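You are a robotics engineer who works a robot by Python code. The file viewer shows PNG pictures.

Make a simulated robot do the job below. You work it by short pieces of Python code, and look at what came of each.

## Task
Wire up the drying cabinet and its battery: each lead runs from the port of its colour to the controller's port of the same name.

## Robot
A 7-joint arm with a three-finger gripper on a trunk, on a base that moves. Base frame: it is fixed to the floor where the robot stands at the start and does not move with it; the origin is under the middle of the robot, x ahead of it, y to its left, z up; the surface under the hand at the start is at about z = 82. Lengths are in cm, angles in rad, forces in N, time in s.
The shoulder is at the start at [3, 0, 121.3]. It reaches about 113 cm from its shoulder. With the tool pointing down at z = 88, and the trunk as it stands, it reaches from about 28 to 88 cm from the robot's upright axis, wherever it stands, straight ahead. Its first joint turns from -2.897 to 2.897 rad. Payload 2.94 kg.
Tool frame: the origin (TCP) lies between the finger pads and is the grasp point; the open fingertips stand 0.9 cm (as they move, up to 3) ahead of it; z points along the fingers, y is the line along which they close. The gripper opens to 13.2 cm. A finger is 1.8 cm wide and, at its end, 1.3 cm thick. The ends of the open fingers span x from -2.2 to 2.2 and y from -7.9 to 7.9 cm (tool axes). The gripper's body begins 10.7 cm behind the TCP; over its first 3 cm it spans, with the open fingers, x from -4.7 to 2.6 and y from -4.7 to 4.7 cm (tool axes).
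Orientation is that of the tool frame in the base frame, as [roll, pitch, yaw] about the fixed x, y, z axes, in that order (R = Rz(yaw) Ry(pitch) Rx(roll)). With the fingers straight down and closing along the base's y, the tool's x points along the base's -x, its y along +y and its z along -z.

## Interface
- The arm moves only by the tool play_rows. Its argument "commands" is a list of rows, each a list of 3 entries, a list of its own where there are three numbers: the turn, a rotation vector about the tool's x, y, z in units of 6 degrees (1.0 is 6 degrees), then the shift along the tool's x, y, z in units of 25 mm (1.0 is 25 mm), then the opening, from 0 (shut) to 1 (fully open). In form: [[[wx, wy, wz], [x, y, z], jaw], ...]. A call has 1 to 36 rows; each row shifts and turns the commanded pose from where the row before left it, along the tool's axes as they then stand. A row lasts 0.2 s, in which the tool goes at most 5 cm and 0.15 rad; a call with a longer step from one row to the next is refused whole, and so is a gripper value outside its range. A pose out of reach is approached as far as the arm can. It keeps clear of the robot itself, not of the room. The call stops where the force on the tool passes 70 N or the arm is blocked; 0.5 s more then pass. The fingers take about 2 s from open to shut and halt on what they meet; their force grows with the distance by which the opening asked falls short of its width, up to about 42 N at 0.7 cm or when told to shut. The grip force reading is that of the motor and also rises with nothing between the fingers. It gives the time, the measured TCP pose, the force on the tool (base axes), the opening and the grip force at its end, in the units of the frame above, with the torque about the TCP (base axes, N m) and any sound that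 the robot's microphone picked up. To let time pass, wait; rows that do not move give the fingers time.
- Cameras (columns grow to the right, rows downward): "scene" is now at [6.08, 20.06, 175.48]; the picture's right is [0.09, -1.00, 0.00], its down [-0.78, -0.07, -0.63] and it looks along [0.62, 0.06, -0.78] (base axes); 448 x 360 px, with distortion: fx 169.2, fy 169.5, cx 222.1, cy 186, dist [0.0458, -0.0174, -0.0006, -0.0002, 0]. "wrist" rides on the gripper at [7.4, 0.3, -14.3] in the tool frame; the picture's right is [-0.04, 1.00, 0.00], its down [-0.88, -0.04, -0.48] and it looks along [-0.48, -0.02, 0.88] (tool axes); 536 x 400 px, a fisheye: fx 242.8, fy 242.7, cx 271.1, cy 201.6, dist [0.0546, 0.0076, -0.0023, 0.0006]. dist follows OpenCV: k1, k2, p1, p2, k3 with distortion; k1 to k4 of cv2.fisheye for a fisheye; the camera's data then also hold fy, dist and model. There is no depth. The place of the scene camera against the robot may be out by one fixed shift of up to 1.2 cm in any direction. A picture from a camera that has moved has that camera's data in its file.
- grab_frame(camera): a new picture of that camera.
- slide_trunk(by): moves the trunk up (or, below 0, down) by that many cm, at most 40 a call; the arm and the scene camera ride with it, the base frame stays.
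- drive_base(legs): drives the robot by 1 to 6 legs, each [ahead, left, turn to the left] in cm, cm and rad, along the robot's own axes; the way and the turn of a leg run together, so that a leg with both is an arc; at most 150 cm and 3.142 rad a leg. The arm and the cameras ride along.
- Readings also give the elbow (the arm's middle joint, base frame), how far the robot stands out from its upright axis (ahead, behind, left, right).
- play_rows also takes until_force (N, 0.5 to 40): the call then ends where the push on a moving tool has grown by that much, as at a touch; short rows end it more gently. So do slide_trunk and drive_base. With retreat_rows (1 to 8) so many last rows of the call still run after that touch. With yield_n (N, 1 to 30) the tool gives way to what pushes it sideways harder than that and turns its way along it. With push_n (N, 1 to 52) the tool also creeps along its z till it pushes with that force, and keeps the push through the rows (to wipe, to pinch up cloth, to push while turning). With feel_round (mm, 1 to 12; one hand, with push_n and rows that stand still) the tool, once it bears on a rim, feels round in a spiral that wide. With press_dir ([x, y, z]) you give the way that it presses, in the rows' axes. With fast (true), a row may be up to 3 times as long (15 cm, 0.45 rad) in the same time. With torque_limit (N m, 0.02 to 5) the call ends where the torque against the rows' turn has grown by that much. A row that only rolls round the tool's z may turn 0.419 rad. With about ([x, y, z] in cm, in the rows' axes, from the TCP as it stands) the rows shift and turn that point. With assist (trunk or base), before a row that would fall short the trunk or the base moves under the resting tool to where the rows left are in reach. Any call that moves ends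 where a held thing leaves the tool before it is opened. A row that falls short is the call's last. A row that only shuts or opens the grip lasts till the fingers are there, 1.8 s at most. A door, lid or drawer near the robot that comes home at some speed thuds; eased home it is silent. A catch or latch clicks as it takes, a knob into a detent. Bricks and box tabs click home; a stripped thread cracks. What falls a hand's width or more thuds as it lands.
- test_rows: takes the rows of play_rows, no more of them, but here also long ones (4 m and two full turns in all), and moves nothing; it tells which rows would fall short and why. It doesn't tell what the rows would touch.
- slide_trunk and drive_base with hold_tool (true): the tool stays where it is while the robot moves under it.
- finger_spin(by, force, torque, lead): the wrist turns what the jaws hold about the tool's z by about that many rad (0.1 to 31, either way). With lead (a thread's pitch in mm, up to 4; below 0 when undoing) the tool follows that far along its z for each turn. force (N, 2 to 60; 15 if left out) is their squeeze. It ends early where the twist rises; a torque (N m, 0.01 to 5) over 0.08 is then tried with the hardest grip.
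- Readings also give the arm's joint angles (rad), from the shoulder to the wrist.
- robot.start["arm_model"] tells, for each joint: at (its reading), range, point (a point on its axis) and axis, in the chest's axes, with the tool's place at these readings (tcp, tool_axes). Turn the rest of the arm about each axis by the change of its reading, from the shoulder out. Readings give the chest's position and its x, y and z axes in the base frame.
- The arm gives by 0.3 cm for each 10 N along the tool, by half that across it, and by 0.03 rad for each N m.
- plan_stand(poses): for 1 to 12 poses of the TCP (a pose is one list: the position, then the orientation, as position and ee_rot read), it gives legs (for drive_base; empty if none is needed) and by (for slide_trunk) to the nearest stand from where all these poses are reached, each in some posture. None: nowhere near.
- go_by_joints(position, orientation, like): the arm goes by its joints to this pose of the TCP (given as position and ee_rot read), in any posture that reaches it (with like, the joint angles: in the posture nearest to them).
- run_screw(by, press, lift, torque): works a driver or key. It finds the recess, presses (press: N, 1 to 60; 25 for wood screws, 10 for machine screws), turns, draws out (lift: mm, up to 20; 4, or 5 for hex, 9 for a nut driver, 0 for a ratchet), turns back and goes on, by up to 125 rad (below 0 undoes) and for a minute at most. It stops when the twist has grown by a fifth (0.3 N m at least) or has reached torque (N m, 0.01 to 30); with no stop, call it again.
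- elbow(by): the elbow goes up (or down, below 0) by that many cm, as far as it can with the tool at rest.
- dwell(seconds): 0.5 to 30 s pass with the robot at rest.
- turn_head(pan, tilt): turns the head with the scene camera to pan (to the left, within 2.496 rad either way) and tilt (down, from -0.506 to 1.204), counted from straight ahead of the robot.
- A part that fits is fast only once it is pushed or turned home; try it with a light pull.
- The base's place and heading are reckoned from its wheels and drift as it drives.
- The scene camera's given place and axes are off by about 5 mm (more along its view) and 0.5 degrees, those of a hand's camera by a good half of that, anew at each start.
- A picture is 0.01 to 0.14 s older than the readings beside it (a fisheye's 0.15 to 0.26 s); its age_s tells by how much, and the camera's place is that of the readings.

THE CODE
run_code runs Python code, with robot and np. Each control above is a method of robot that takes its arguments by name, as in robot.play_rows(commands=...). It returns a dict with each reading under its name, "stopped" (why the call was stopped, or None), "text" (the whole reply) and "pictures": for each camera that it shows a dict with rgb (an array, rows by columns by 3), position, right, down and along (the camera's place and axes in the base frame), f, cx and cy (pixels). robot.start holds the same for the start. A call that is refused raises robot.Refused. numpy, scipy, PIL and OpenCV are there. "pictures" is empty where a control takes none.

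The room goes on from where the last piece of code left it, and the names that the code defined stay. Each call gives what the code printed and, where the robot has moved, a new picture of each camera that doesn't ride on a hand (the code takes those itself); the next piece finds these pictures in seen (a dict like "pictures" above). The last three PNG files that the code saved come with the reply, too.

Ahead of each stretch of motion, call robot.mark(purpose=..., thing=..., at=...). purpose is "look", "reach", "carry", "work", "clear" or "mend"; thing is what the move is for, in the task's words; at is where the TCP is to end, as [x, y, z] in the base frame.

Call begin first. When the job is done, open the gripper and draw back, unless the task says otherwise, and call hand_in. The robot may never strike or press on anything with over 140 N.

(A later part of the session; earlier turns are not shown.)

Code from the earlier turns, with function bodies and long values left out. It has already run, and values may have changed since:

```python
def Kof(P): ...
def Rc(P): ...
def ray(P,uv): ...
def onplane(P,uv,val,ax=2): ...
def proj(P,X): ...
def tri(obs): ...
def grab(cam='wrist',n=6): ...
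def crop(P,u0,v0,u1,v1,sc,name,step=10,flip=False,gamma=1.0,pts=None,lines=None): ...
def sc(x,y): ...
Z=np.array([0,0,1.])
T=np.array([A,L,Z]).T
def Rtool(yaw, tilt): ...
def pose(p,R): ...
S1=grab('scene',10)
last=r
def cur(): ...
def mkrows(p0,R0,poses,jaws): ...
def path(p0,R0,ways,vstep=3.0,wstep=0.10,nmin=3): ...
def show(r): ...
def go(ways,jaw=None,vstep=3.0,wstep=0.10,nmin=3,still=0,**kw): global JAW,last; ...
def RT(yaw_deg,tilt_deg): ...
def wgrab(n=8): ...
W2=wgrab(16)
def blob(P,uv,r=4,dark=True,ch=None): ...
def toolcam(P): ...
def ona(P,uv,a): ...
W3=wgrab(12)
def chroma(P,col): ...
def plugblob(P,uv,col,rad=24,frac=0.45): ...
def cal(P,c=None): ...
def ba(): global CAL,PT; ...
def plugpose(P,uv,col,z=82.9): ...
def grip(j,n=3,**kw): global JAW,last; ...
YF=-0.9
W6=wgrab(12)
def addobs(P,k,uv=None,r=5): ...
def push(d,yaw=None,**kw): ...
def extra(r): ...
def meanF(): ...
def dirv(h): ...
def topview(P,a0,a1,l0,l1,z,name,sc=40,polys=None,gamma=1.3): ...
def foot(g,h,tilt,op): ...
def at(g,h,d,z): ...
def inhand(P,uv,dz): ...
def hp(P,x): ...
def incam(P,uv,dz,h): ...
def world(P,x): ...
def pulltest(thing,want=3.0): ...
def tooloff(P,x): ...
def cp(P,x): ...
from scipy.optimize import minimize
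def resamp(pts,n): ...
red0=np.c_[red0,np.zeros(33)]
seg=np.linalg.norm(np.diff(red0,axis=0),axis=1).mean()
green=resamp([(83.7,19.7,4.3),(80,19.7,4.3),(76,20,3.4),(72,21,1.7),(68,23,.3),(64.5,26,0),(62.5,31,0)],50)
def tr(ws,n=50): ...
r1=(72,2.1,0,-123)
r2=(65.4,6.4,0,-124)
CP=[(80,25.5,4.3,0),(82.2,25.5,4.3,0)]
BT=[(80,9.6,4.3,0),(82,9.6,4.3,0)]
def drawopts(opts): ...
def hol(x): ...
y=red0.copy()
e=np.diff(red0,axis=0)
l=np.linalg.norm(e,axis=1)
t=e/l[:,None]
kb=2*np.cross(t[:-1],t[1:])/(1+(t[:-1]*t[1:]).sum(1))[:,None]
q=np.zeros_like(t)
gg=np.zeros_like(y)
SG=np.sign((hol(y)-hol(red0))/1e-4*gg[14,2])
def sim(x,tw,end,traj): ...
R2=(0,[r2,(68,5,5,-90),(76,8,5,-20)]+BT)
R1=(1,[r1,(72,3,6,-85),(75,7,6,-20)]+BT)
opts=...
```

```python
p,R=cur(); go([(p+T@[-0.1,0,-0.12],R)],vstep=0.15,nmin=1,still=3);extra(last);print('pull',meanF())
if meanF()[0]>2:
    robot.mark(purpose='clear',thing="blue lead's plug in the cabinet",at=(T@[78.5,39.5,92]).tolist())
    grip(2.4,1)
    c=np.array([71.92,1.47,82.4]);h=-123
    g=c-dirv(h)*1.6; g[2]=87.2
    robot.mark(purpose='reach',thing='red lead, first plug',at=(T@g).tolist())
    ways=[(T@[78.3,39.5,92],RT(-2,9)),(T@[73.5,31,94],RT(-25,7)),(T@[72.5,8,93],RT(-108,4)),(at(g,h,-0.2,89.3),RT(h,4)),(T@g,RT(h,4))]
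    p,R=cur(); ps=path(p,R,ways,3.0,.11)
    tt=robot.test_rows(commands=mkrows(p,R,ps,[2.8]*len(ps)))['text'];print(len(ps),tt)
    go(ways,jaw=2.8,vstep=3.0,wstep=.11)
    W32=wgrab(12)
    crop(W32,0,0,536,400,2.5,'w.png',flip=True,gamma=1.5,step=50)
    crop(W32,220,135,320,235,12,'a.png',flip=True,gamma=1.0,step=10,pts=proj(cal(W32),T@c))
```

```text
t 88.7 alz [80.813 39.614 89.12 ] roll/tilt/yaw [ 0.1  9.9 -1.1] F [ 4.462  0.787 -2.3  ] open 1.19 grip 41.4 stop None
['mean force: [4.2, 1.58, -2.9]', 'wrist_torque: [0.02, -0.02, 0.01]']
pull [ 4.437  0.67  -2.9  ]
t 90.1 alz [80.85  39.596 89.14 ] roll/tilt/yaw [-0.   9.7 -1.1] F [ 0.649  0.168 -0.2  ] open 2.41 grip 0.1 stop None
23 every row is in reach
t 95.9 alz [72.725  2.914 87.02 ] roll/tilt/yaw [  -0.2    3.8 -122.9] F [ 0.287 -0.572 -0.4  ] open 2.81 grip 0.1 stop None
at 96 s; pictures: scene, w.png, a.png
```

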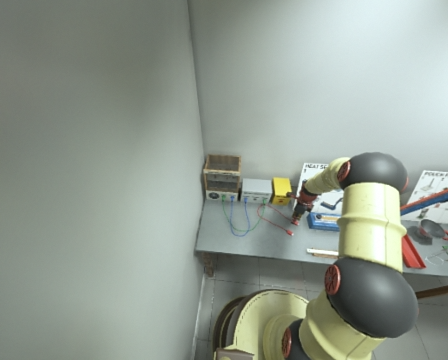

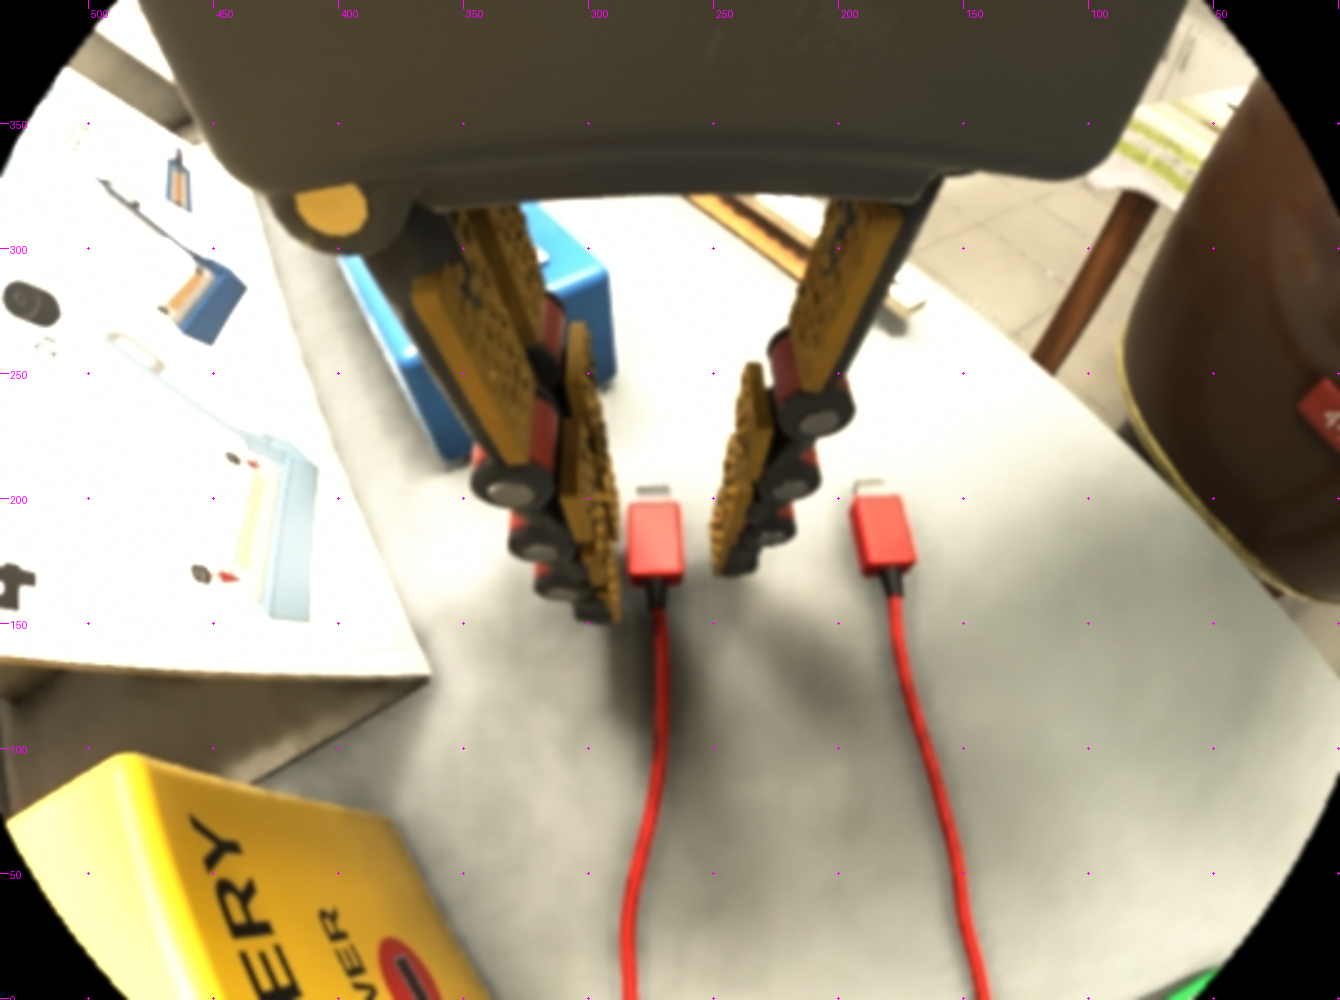

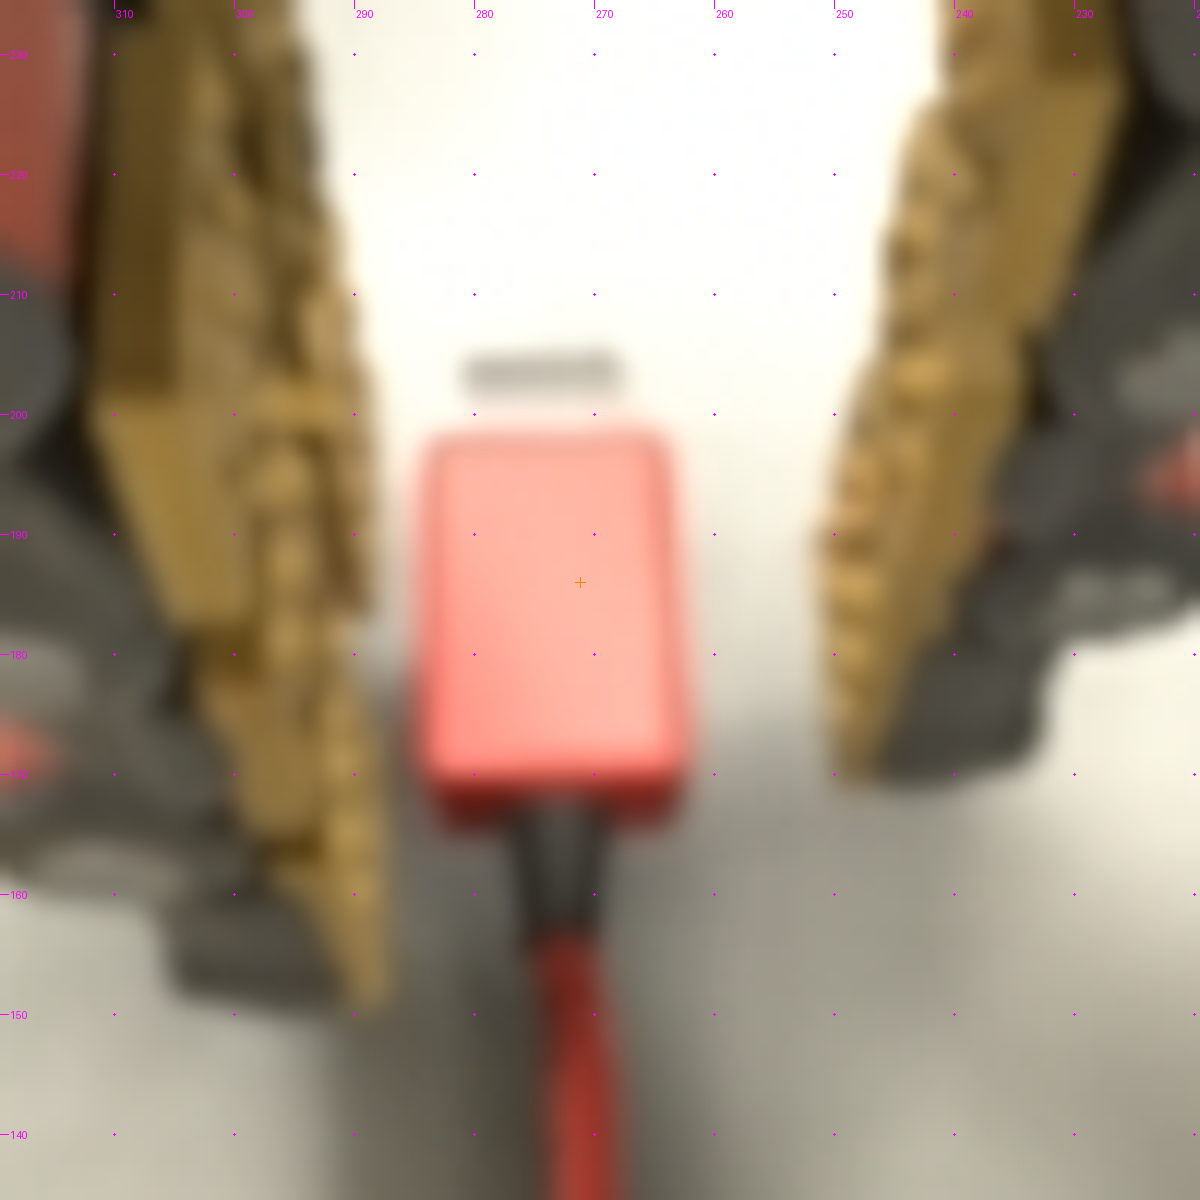

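```python
Q=cal(W32)
cs=np.array([onplane(Q,uv,82.85)@T for uv in[(283.8,198.8),(263.7,199.4),(262,170.3),(284.6,169.7)]])
c=cs.mean(0); e=cs[:2].mean(0)-cs[2:].mean(0); h=np.degrees(np.arctan2(e[1],e[0]))
print(c,h,np.linalg.norm(e),np.linalg.norm(cs[0]-cs[1]))
t1=onplane(Q,(280.8,204.7),82.65)@T;t2=onplane(Q,(267.7,205.2),82.65)@T;print('tip',np.linalg.norm(t1-t2),((t1+t2)/2-cs[:2].mean(0))@dirv(h))
print('rear bottom',(onplane(Q,(273.3,165.3),82.0)@T-cs[2:].mean(0))@dirv(h))
h=-123.5
g=cs[:2].mean(0)-dirv(h)*2.92; g[2]=84.75
robot.mark(purpose='reach',thing='red lead, first plug',at=(T@g).tolist())
go([(at(g,h,0,86.2),RT(h,4)),(T@g,RT(h,4))],vstep=0.3,until_force=3,still=1);extra(last)
W33=wgrab(8)
crop(W33,220,135,320,235,12,'a.png',flip=True,gamma=1.0,step=10,pts=[hp(W33,W33['R'].T@T@(dirv(h)*2.92+[0,0,-2.2]))])
crop(W32,350,0,410,45,18,'b.png',flip=True,gamma=0.8,step=10)
```

```text
[72.275  1.623 82.85 ] -124.34907254734358 2.7824422552344266 1.7490954164657209
tip 1.1704896977081138 0.7389675119516257
rear bottom -0.041285512268648364
t 98.2 alz [72.953  2.978 85.15 ] roll/tilt/yaw [   0.1    4.1 -123.4] F [0.042 0.196 0.5  ] open 2.81 grip 0.0 stop stopped in row 9: the force on the tool changed by as much as was asked; the commanded pose now lies on the row's line, as far along as the tool got
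['wrist_torque: [0.0, 0.01, 0.05]', "stopped in row 9: the force on the tool changed by as much as was asked; the commanded pose now lies on the row's line, as far along as the tool got"]
at 98 s; pictures: scene, a.png, b.png
```

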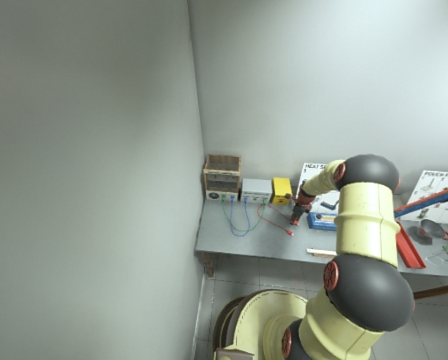

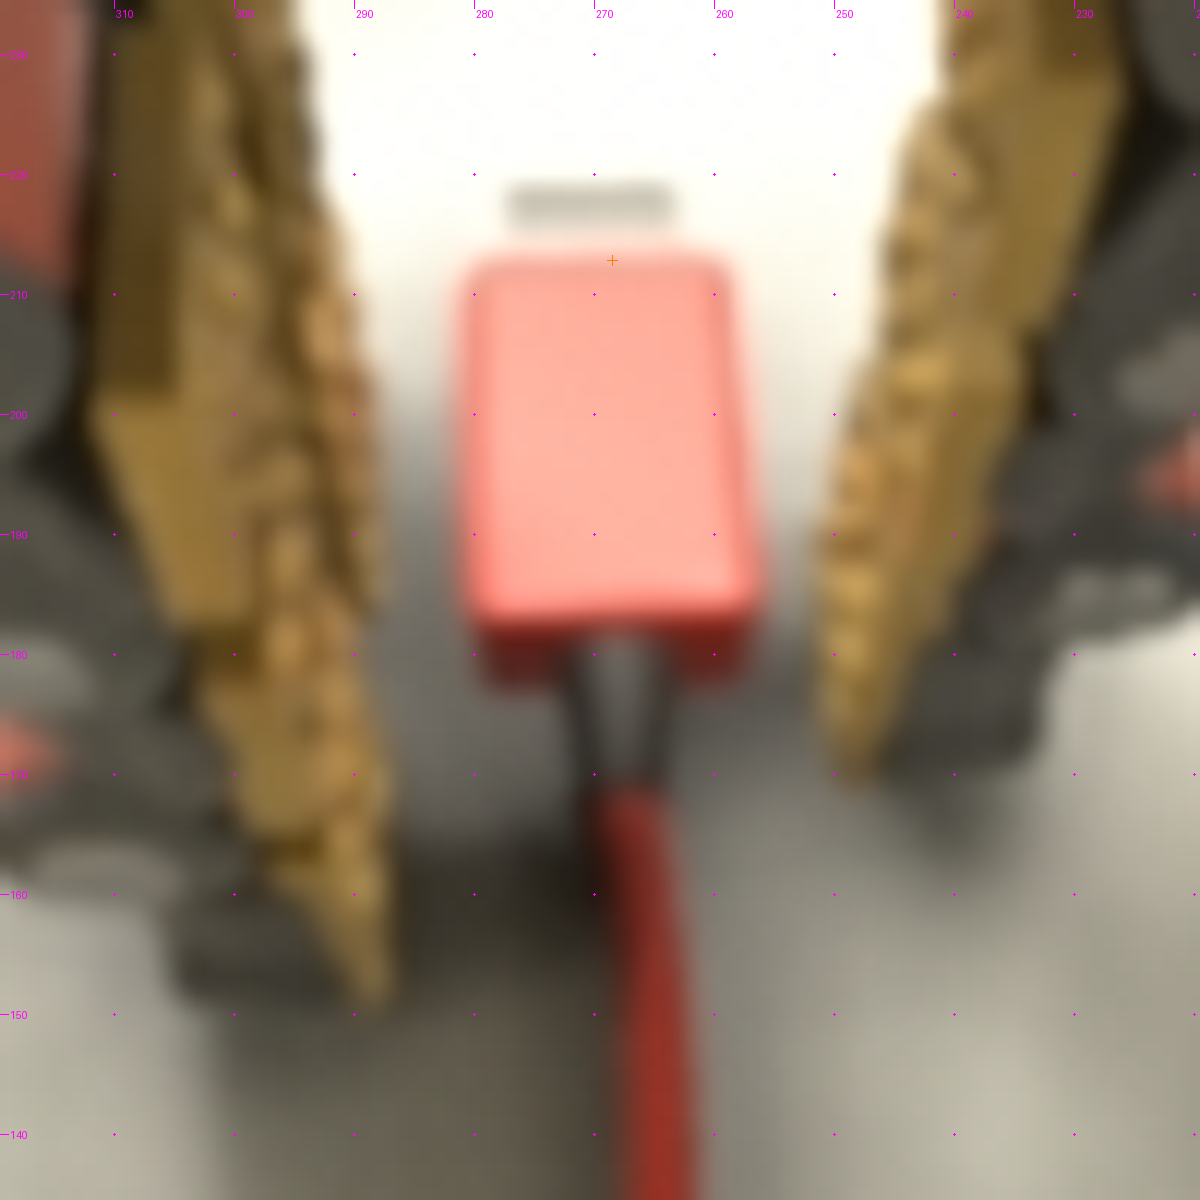

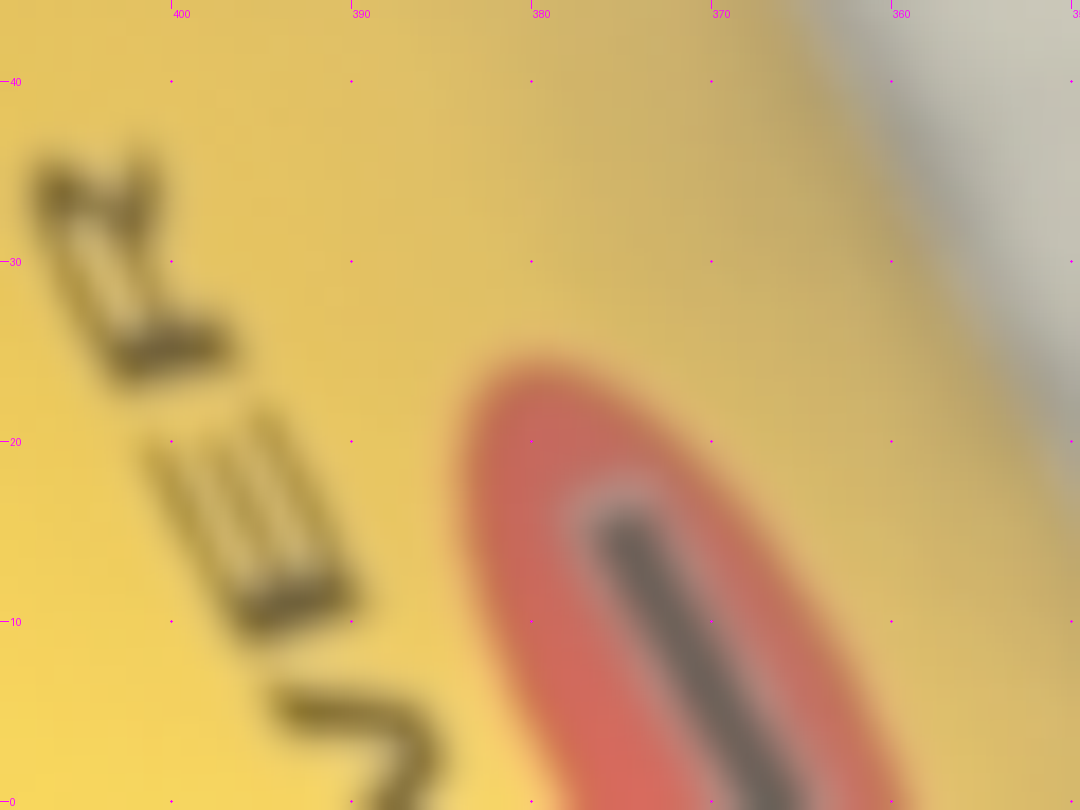

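```python
grip(0,2);extra(last)
W34=wgrab(10)
crop(W34,220,135,320,235,12,'a.png',flip=True,gamma=1.5,step=10)
```

```text
t 99.5 alz [72.957  2.946 85.17 ] roll/tilt/yaw [   0.     4.1 -123.4] F [ 0.287 -0.572  0.1  ] open 1.81 grip 41.7 stop None
['mean force: [0.21, -0.1, -0.03]', 'wrist_torque: [0.02, 0.01, 0.01]']
at 100 s; pictures: scene, a.png
```

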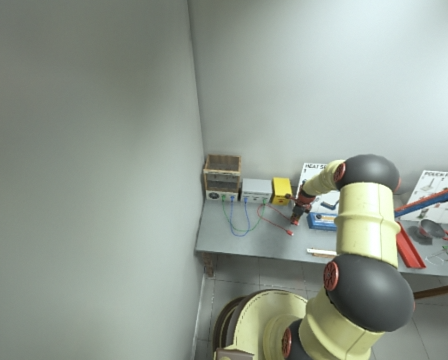

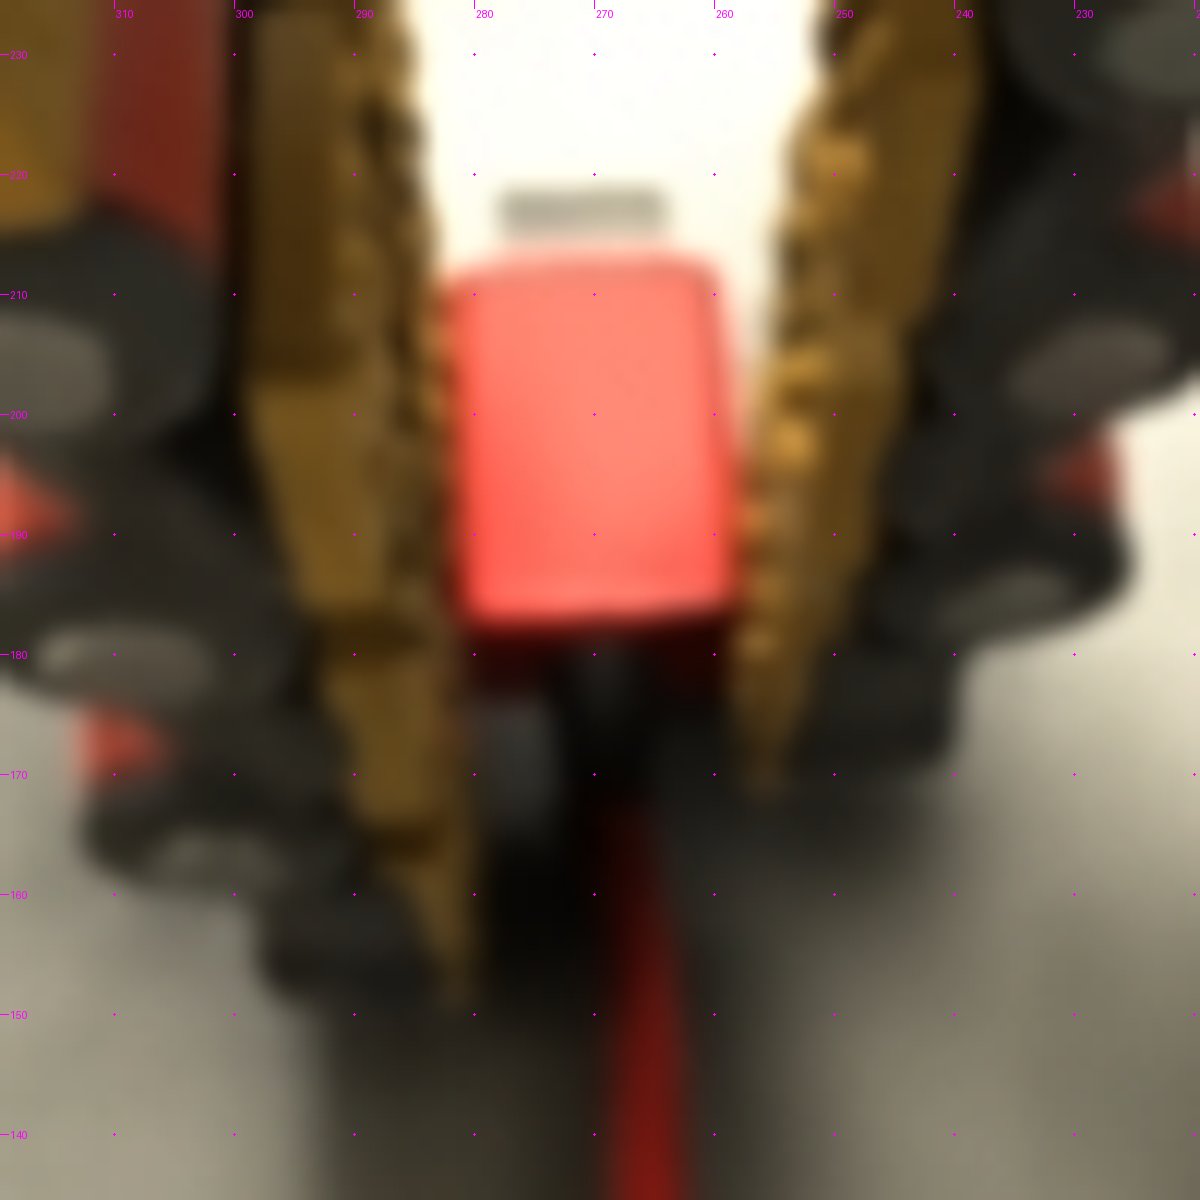

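```python
tpc,ax=incam(W34,(271,218.7),2.38,-123.4); up=Rc(cal(W34)).T@Z
tpc=tpc-up*.22; PL=0.78; fr=tpc-PL*ax
tip=tooloff(W34,tpc)
R=RT(YF,4.1); port=np.array([83.65,9.58,86.5]); print(T.T@R@tooloff(W34,fr))
tgt=T@(port-dirv(YF)*0.9)-R@tip
robot.mark(purpose='carry',thing="red lead's plug to the battery's POWER port",at=tgt.tolist())
go([(T@[72.6,3.2,88.6],RT(-112,4.1)),(T@[72.5,4.5,90.8],RT(-70,4.1)),(T@[75.3,8.6,89.8],RT(-12,4.1)),(tgt,R)],vstep=1.6,wstep=.11)
W35=wgrab(12)
crop(W35,0,0,536,400,2.5,'w.png',flip=True,gamma=1.5,step=50)
tp=world(W35,tpc); b=blob(W35,proj(cal(W35),T@port)[0],9,ch=0)
crop(W35,225,160,315,260,12,'a.png',flip=True,gamma=1.0,step=10,pts=[b,cp(W35,tpc+up*.22)])
hole=onplane(cal(W35),b,86.5)@T
print(b,tp,hole,ona(cal(W35),b,83.65), Rc(cal(W35))@ax@T)
```

```text
[ 2.779 -0.062 -2.598]
t 104.8 alz [79.367  9.801 89.01 ] roll/tilt/yaw [-0.   4.1 -1. ] F [-0.412 -0.014 -1.1  ] open 1.81 grip 42.0 stop None
[270.262 226.929] [82.749  9.661 86.573] [83.844  9.528 86.5  ] [83.65   9.54  86.742] [ 1.    -0.02   0.002]
at 105 s; pictures: scene, w.png, a.png
```

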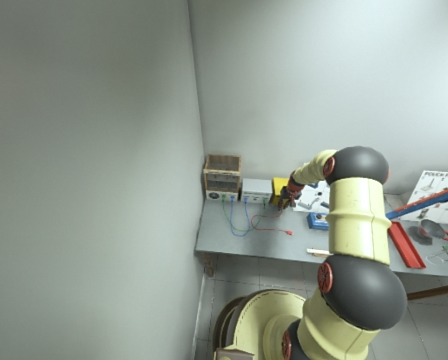

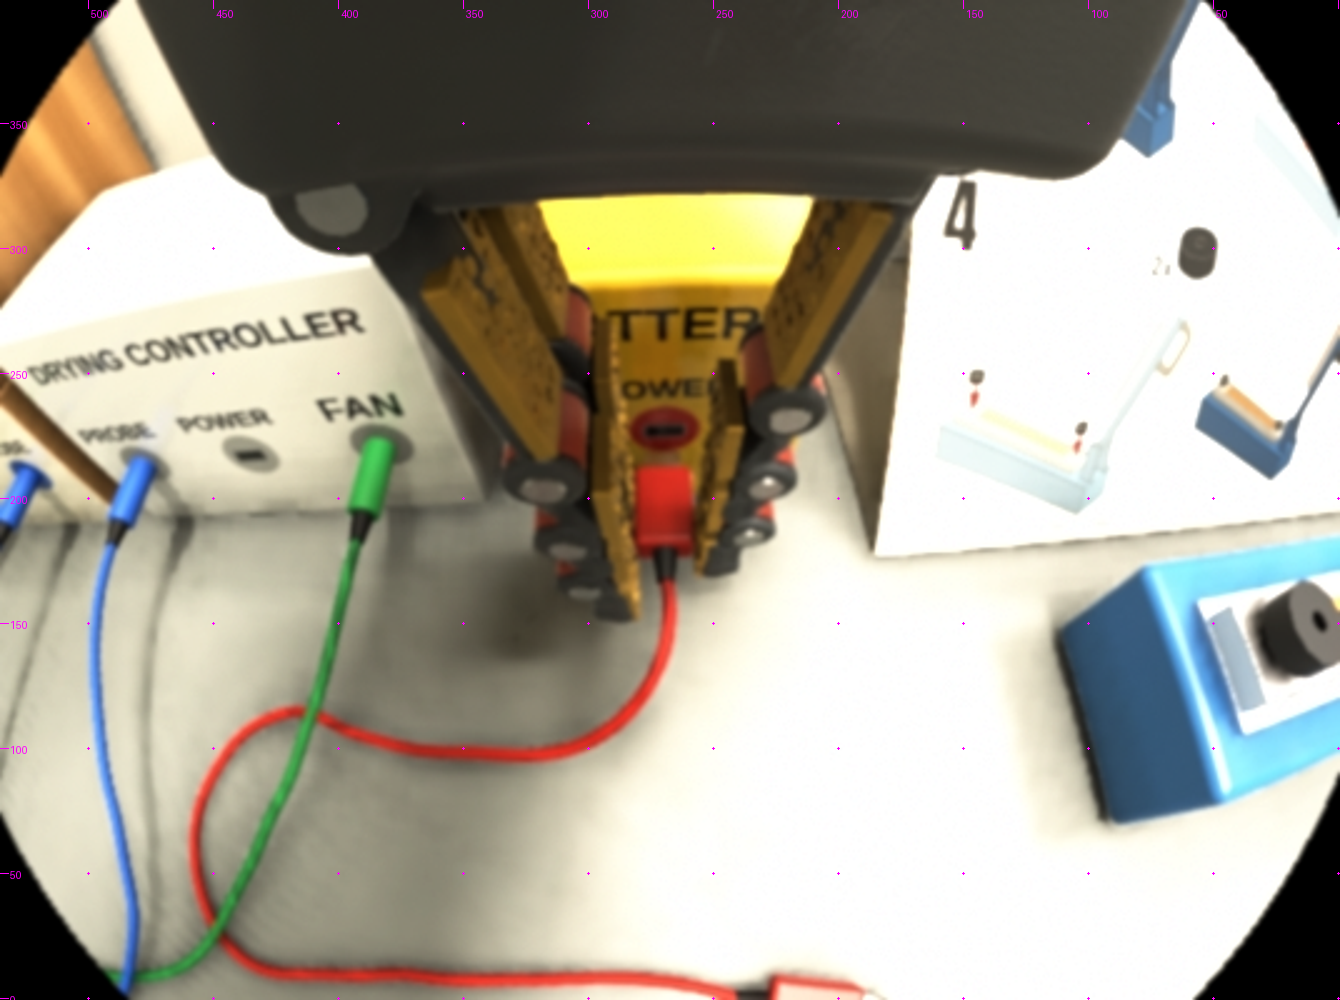

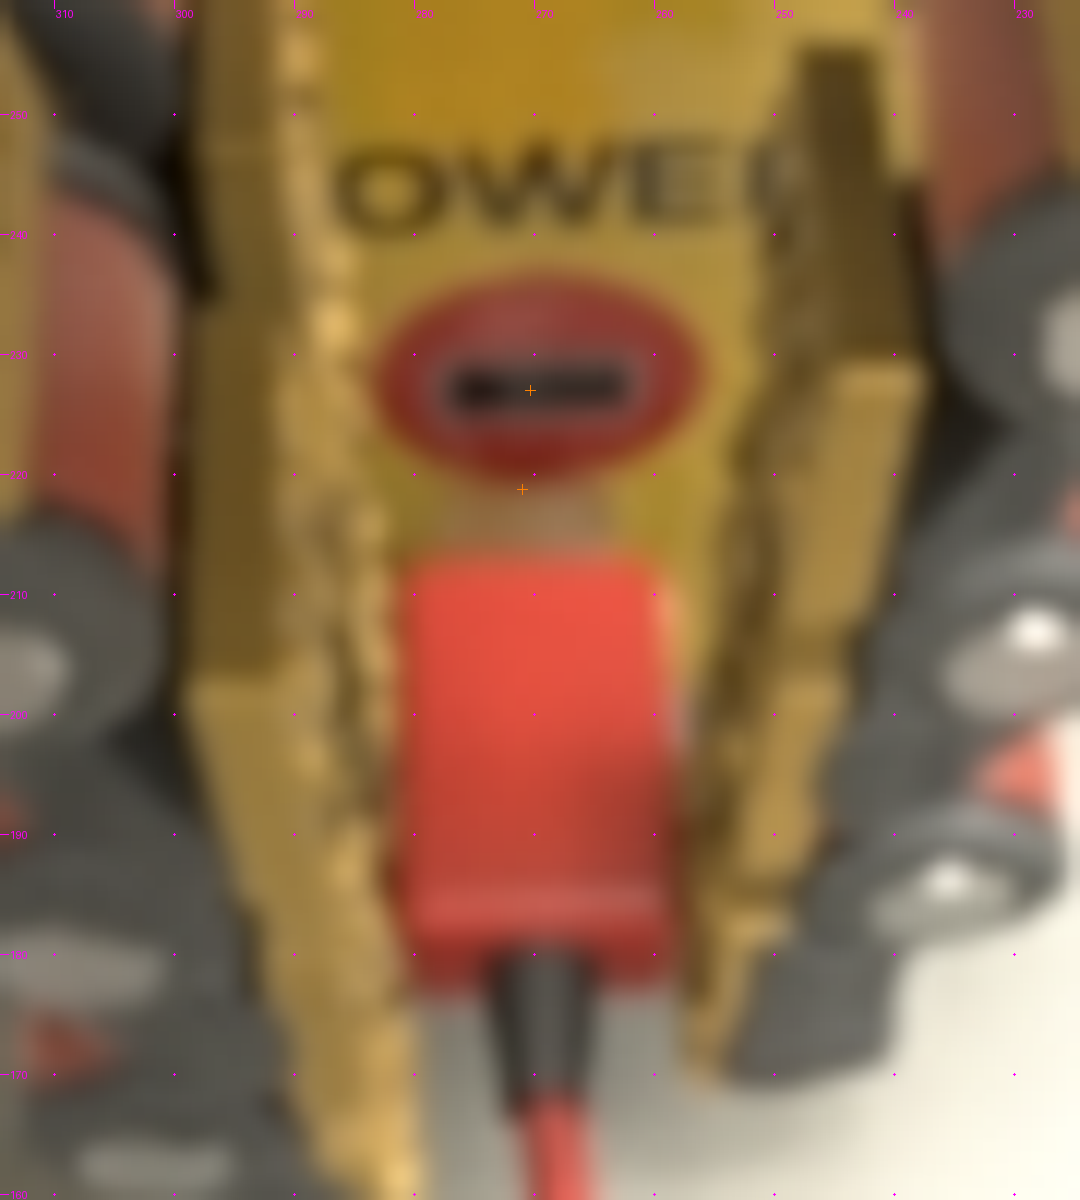

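```python
b=np.array([269.6,227.2])
hole=onplane(cal(W35),b,86.62)@T
d=hole-tp; p,R=cur(); print(d)
robot.mark(purpose='work',thing="red lead's plug into the battery's POWER port",at=(p+T@(d+dirv(YF)*PL)).tolist())
go([(p+T@(d-dirv(YF)*.4),R),(p+T@(d+dirv(YF)*PL),R)],vstep=0.18,until_force=4);extra(last)
W36=wgrab(10); print('tip',world(W36,tpc))
crop(W36,225,160,315,260,12,'b.png',flip=True,gamma=1.0,step=10,pts=[cp(W36,tpc+up*.22)])
```

```text
[ 1.025 -0.185  0.047]
t 107.3 alz [80.345  9.449 89.01 ] roll/tilt/yaw [-0.   4.2 -0.9] F [0.55  1.621 1.1  ] open 1.81 grip 42.0 stop stopped in row 10: the force on the tool changed by as much as was asked; the commanded pose now lies on the row's line, as far along as the tool got
['wrist_torque: [0.05, -0.03, 0.1]', "stopped in row 10: the force on the tool changed by as much as was asked; the commanded pose now lies on the row's line, as far along as the tool got"]
tip [83.837  9.485 86.569]
at 107 s; pictures: scene, b.png
```

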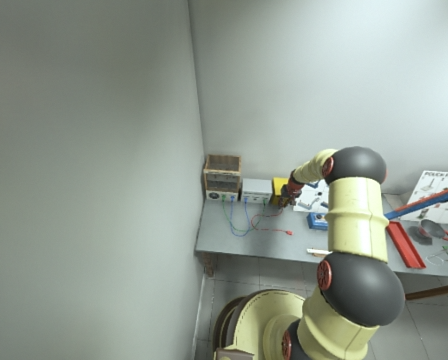

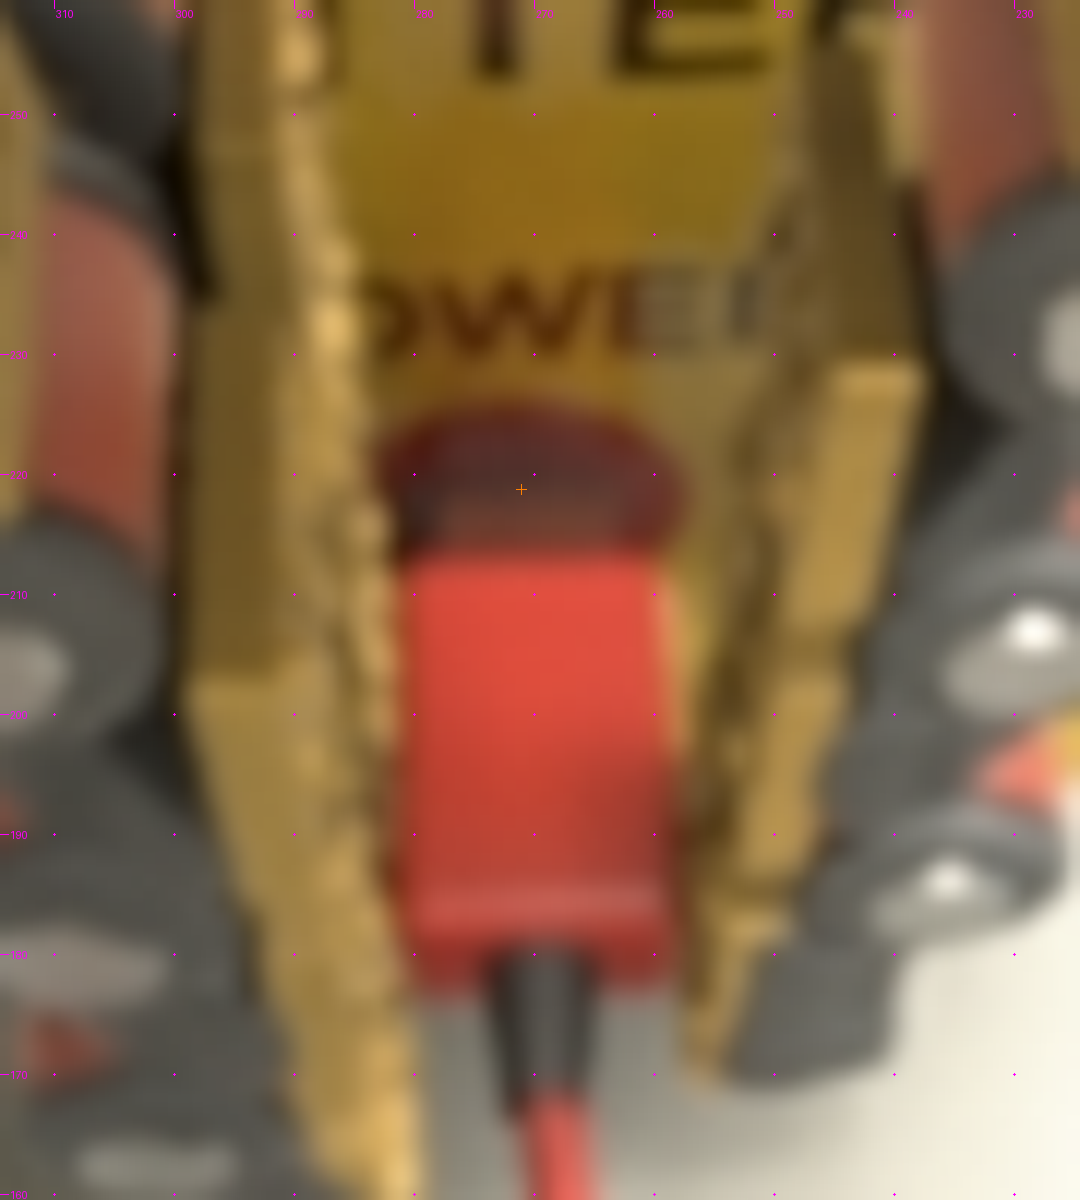

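```python
p,R=cur()
go([(p+T@[0.3,0.05,0.06],R),(p+T@[1.2,0.04,0.16],R)],vstep=0.13,still=3,until_force=16);extra(last);print(meanF())
W37=wgrab(10); print('tip',world(W37,tpc),'front',world(W37,fr))
crop(W37,225,160,315,260,12,'b.png',flip=True,gamma=1.0,step=10,pts=[cp(W37,tpc+up*.22)])
```

```text
t 110.2 alz [81.041  9.454 89.11 ] roll/tilt/yaw [ 0.   3.6 -0.9] F [-8.244  2.575  1.3  ] open 1.81 grip 41.9 stop None
['mean force: [-9.09, 0.58, 1.82]', 'wrist_torque: [0.03, 0.17, 0.05]', 'heard: snap']
[-8.769  2.462  1.82 ]
tip [84.578  9.458 86.448] front [83.798  9.471 86.455]
at 110 s; pictures: scene, b.png
```

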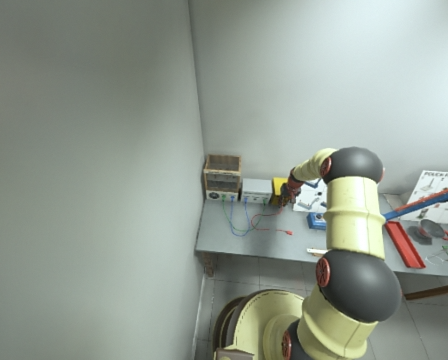

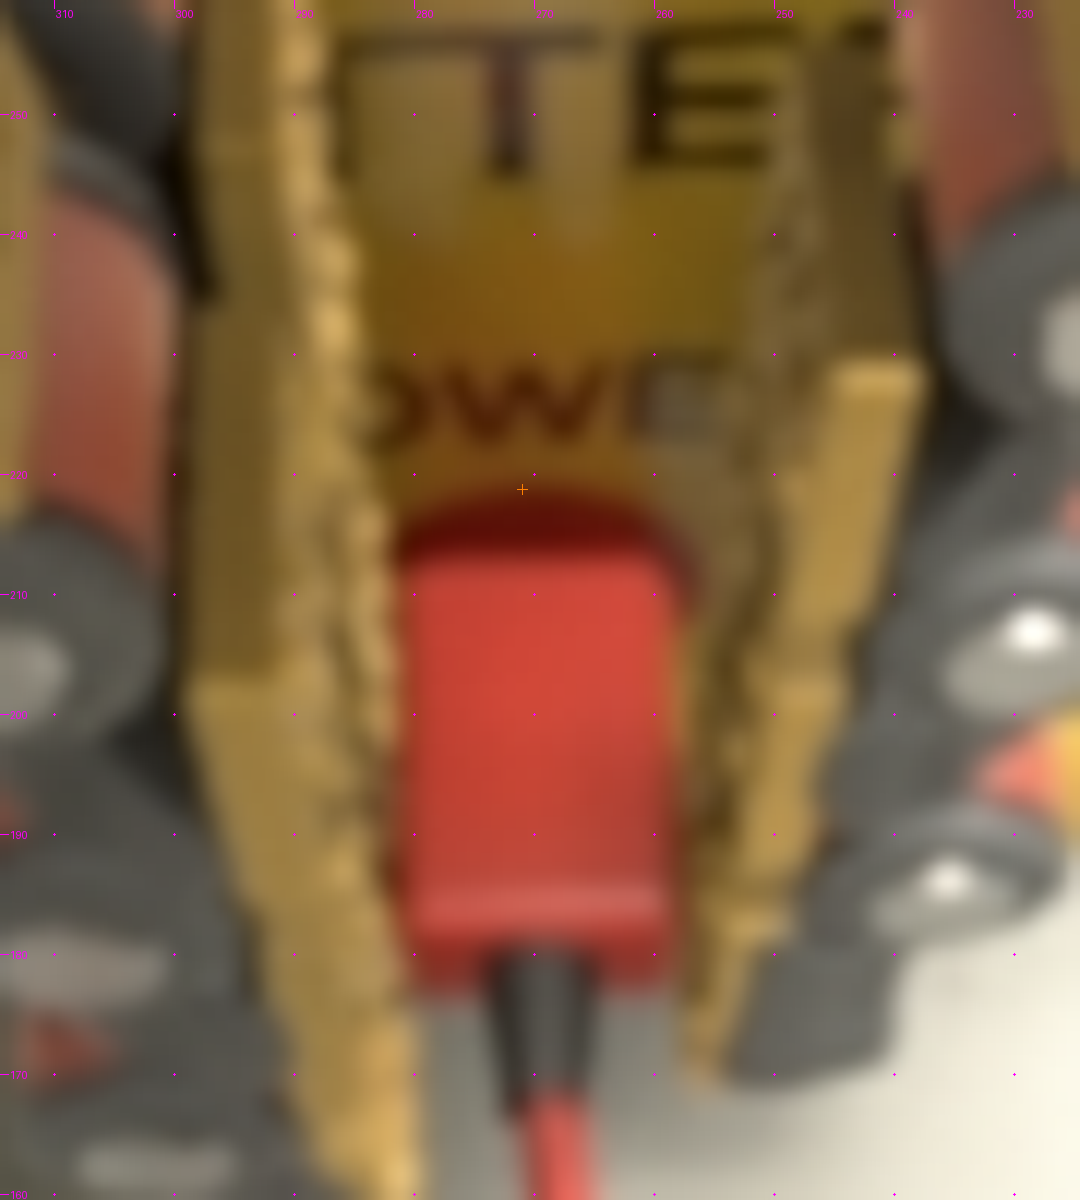

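```python
robot.mark(purpose='work',thing="light pull on the red lead's plug",at=list(last['position']))
p,R=cur(); go([(p+T@[-0.57,0.03,-0.08],R)],vstep=0.15,still=3);extra(last);print('pull',meanF())
W38=wgrab(8);print('front',world(W38,fr))
S3=grab('scene',12)
crop(S3,225,175,325,260,12,'s.png')
topview(W35,58,86,-4,34,82.5,'a.png',sc=30)
for Sx,uv in((S1,(289,231.7)),(S3,(288.5,232))):
    m,d,_=plugblob(Sx,uv,'r',frac=.55,rad=8); e=(onplane(Sx,m+d,82.6)-onplane(Sx,m-d,82.6))@T; print(onplane(Sx,m,82.6)@T,np.degrees(np.arctan2(e[1],e[0])))
crop(W35,170,0,260,30,14,'b.png',flip=True,gamma=1.5)
```

```text
t 111.9 alz [81.01  9.45 89.08] roll/tilt/yaw [ 0.1  4.2 -0.8] F [ 3.992  2.421 -3.9  ] open 1.81 grip 41.6 stop None
['mean force: [2.33, 4.01, -3.98]', 'wrist_torque: [0.1, 0.04, 0.11]']
pull [ 3.115  3.436 -3.98 ]
front [83.93   9.556 86.496]
[65.651  5.767 82.6  ] -121.96638883170381
[65.52  5.84 82.6 ] -105.91639059890323
at 112 s; pictures: scene, s.png, a.png, b.png
```

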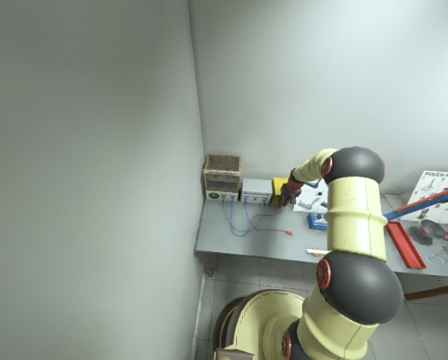

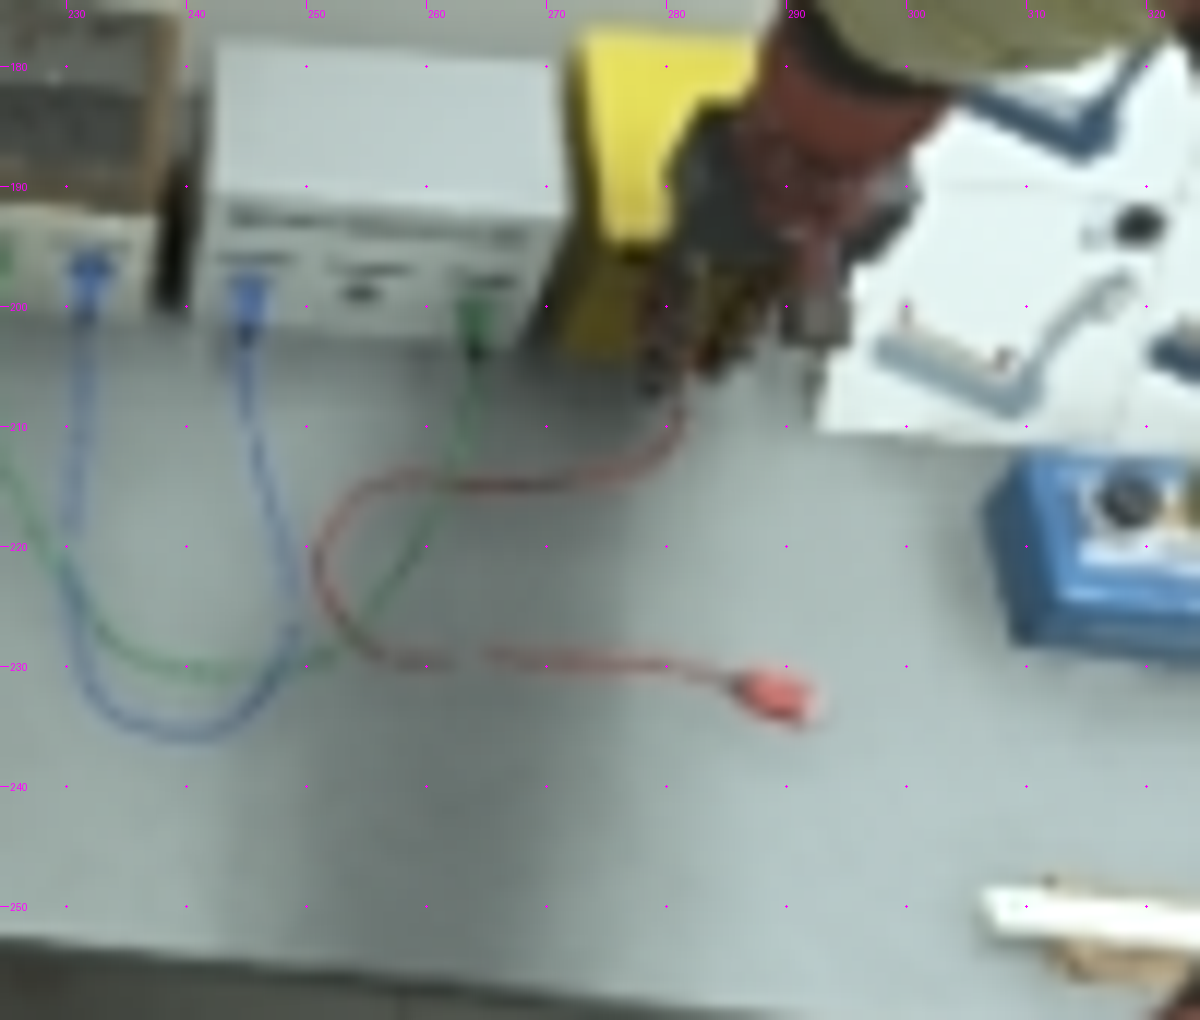

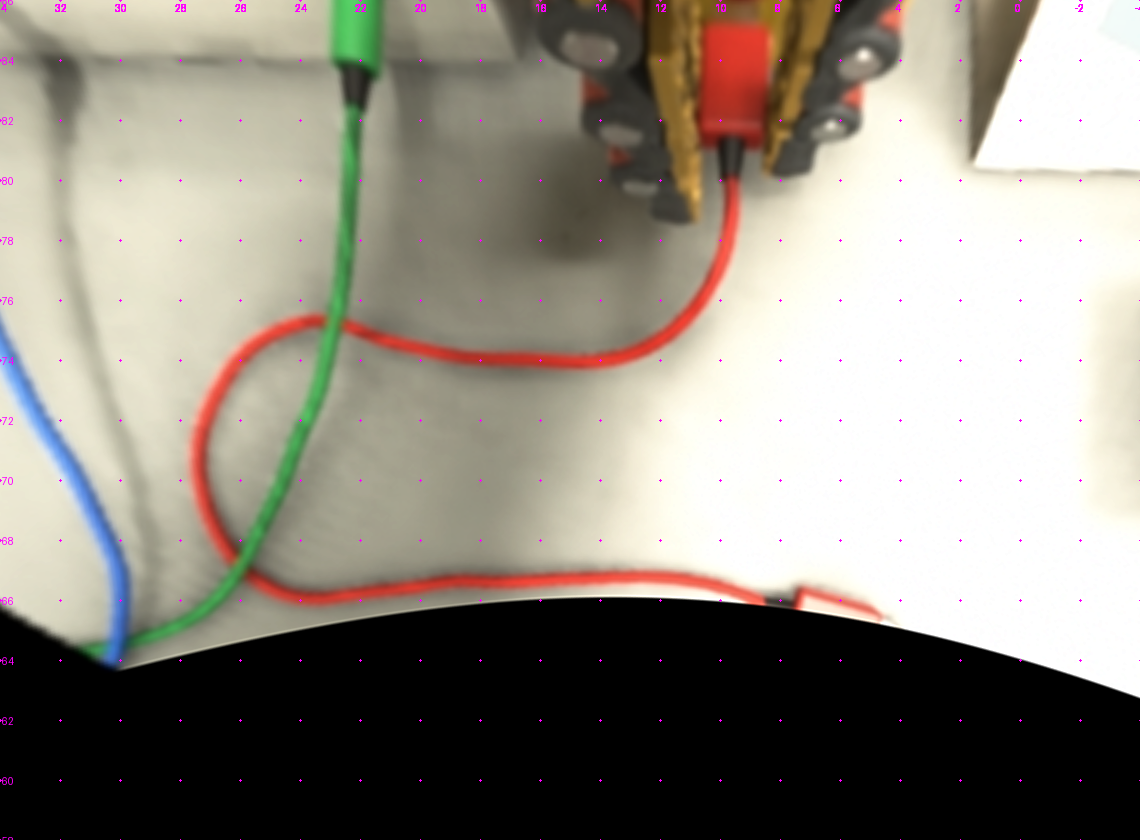

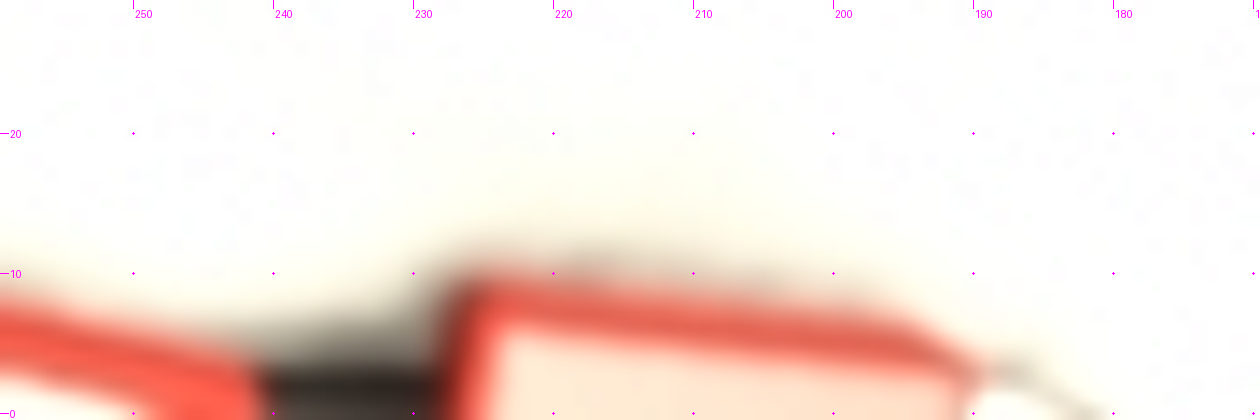

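```python
robot.mark(purpose='clear',thing="red lead's plug in the battery",at=(T@[79,9.5,91.5]).tolist())
grip(2.8,1)
c=np.array([65.3,6.1,82.4]);h=-107
g=c-dirv(h)*1.55; g[2]=87.2
robot.mark(purpose='reach',thing='red lead, second plug',at=(T@g).tolist())
go([(T@[78.8,9.4,91.8],RT(-6,4)),(T@[69,8,91],RT(-85,4)),(at(g,h,0,88.8),RT(h+1,4)),(T@g,RT(h,4))],vstep=2.4,wstep=.11)
W39=wgrab(12)
crop(W39,0,0,536,400,2.5,'w.png',flip=True,gamma=1.5,step=50)
crop(W39,220,135,320,235,12,'a.png',flip=True,gamma=1.0,step=10,pts=proj(cal(W39),T@c))
```

```text
t 113.7 alz [81.067  9.479 88.92 ] roll/tilt/yaw [ 0.1  4.1 -0.8] F [-0.197  1.473  0.1  ] open 2.74 grip 0.2 stop None
t 118.3 alz [65.677  7.79  87.38 ] roll/tilt/yaw [   0.     4.2 -107.1] F [ 0.608 -0.027  0.   ] open 2.74 grip 0.1 stop None
at 118 s; pictures: scene, w.png, a.png
```

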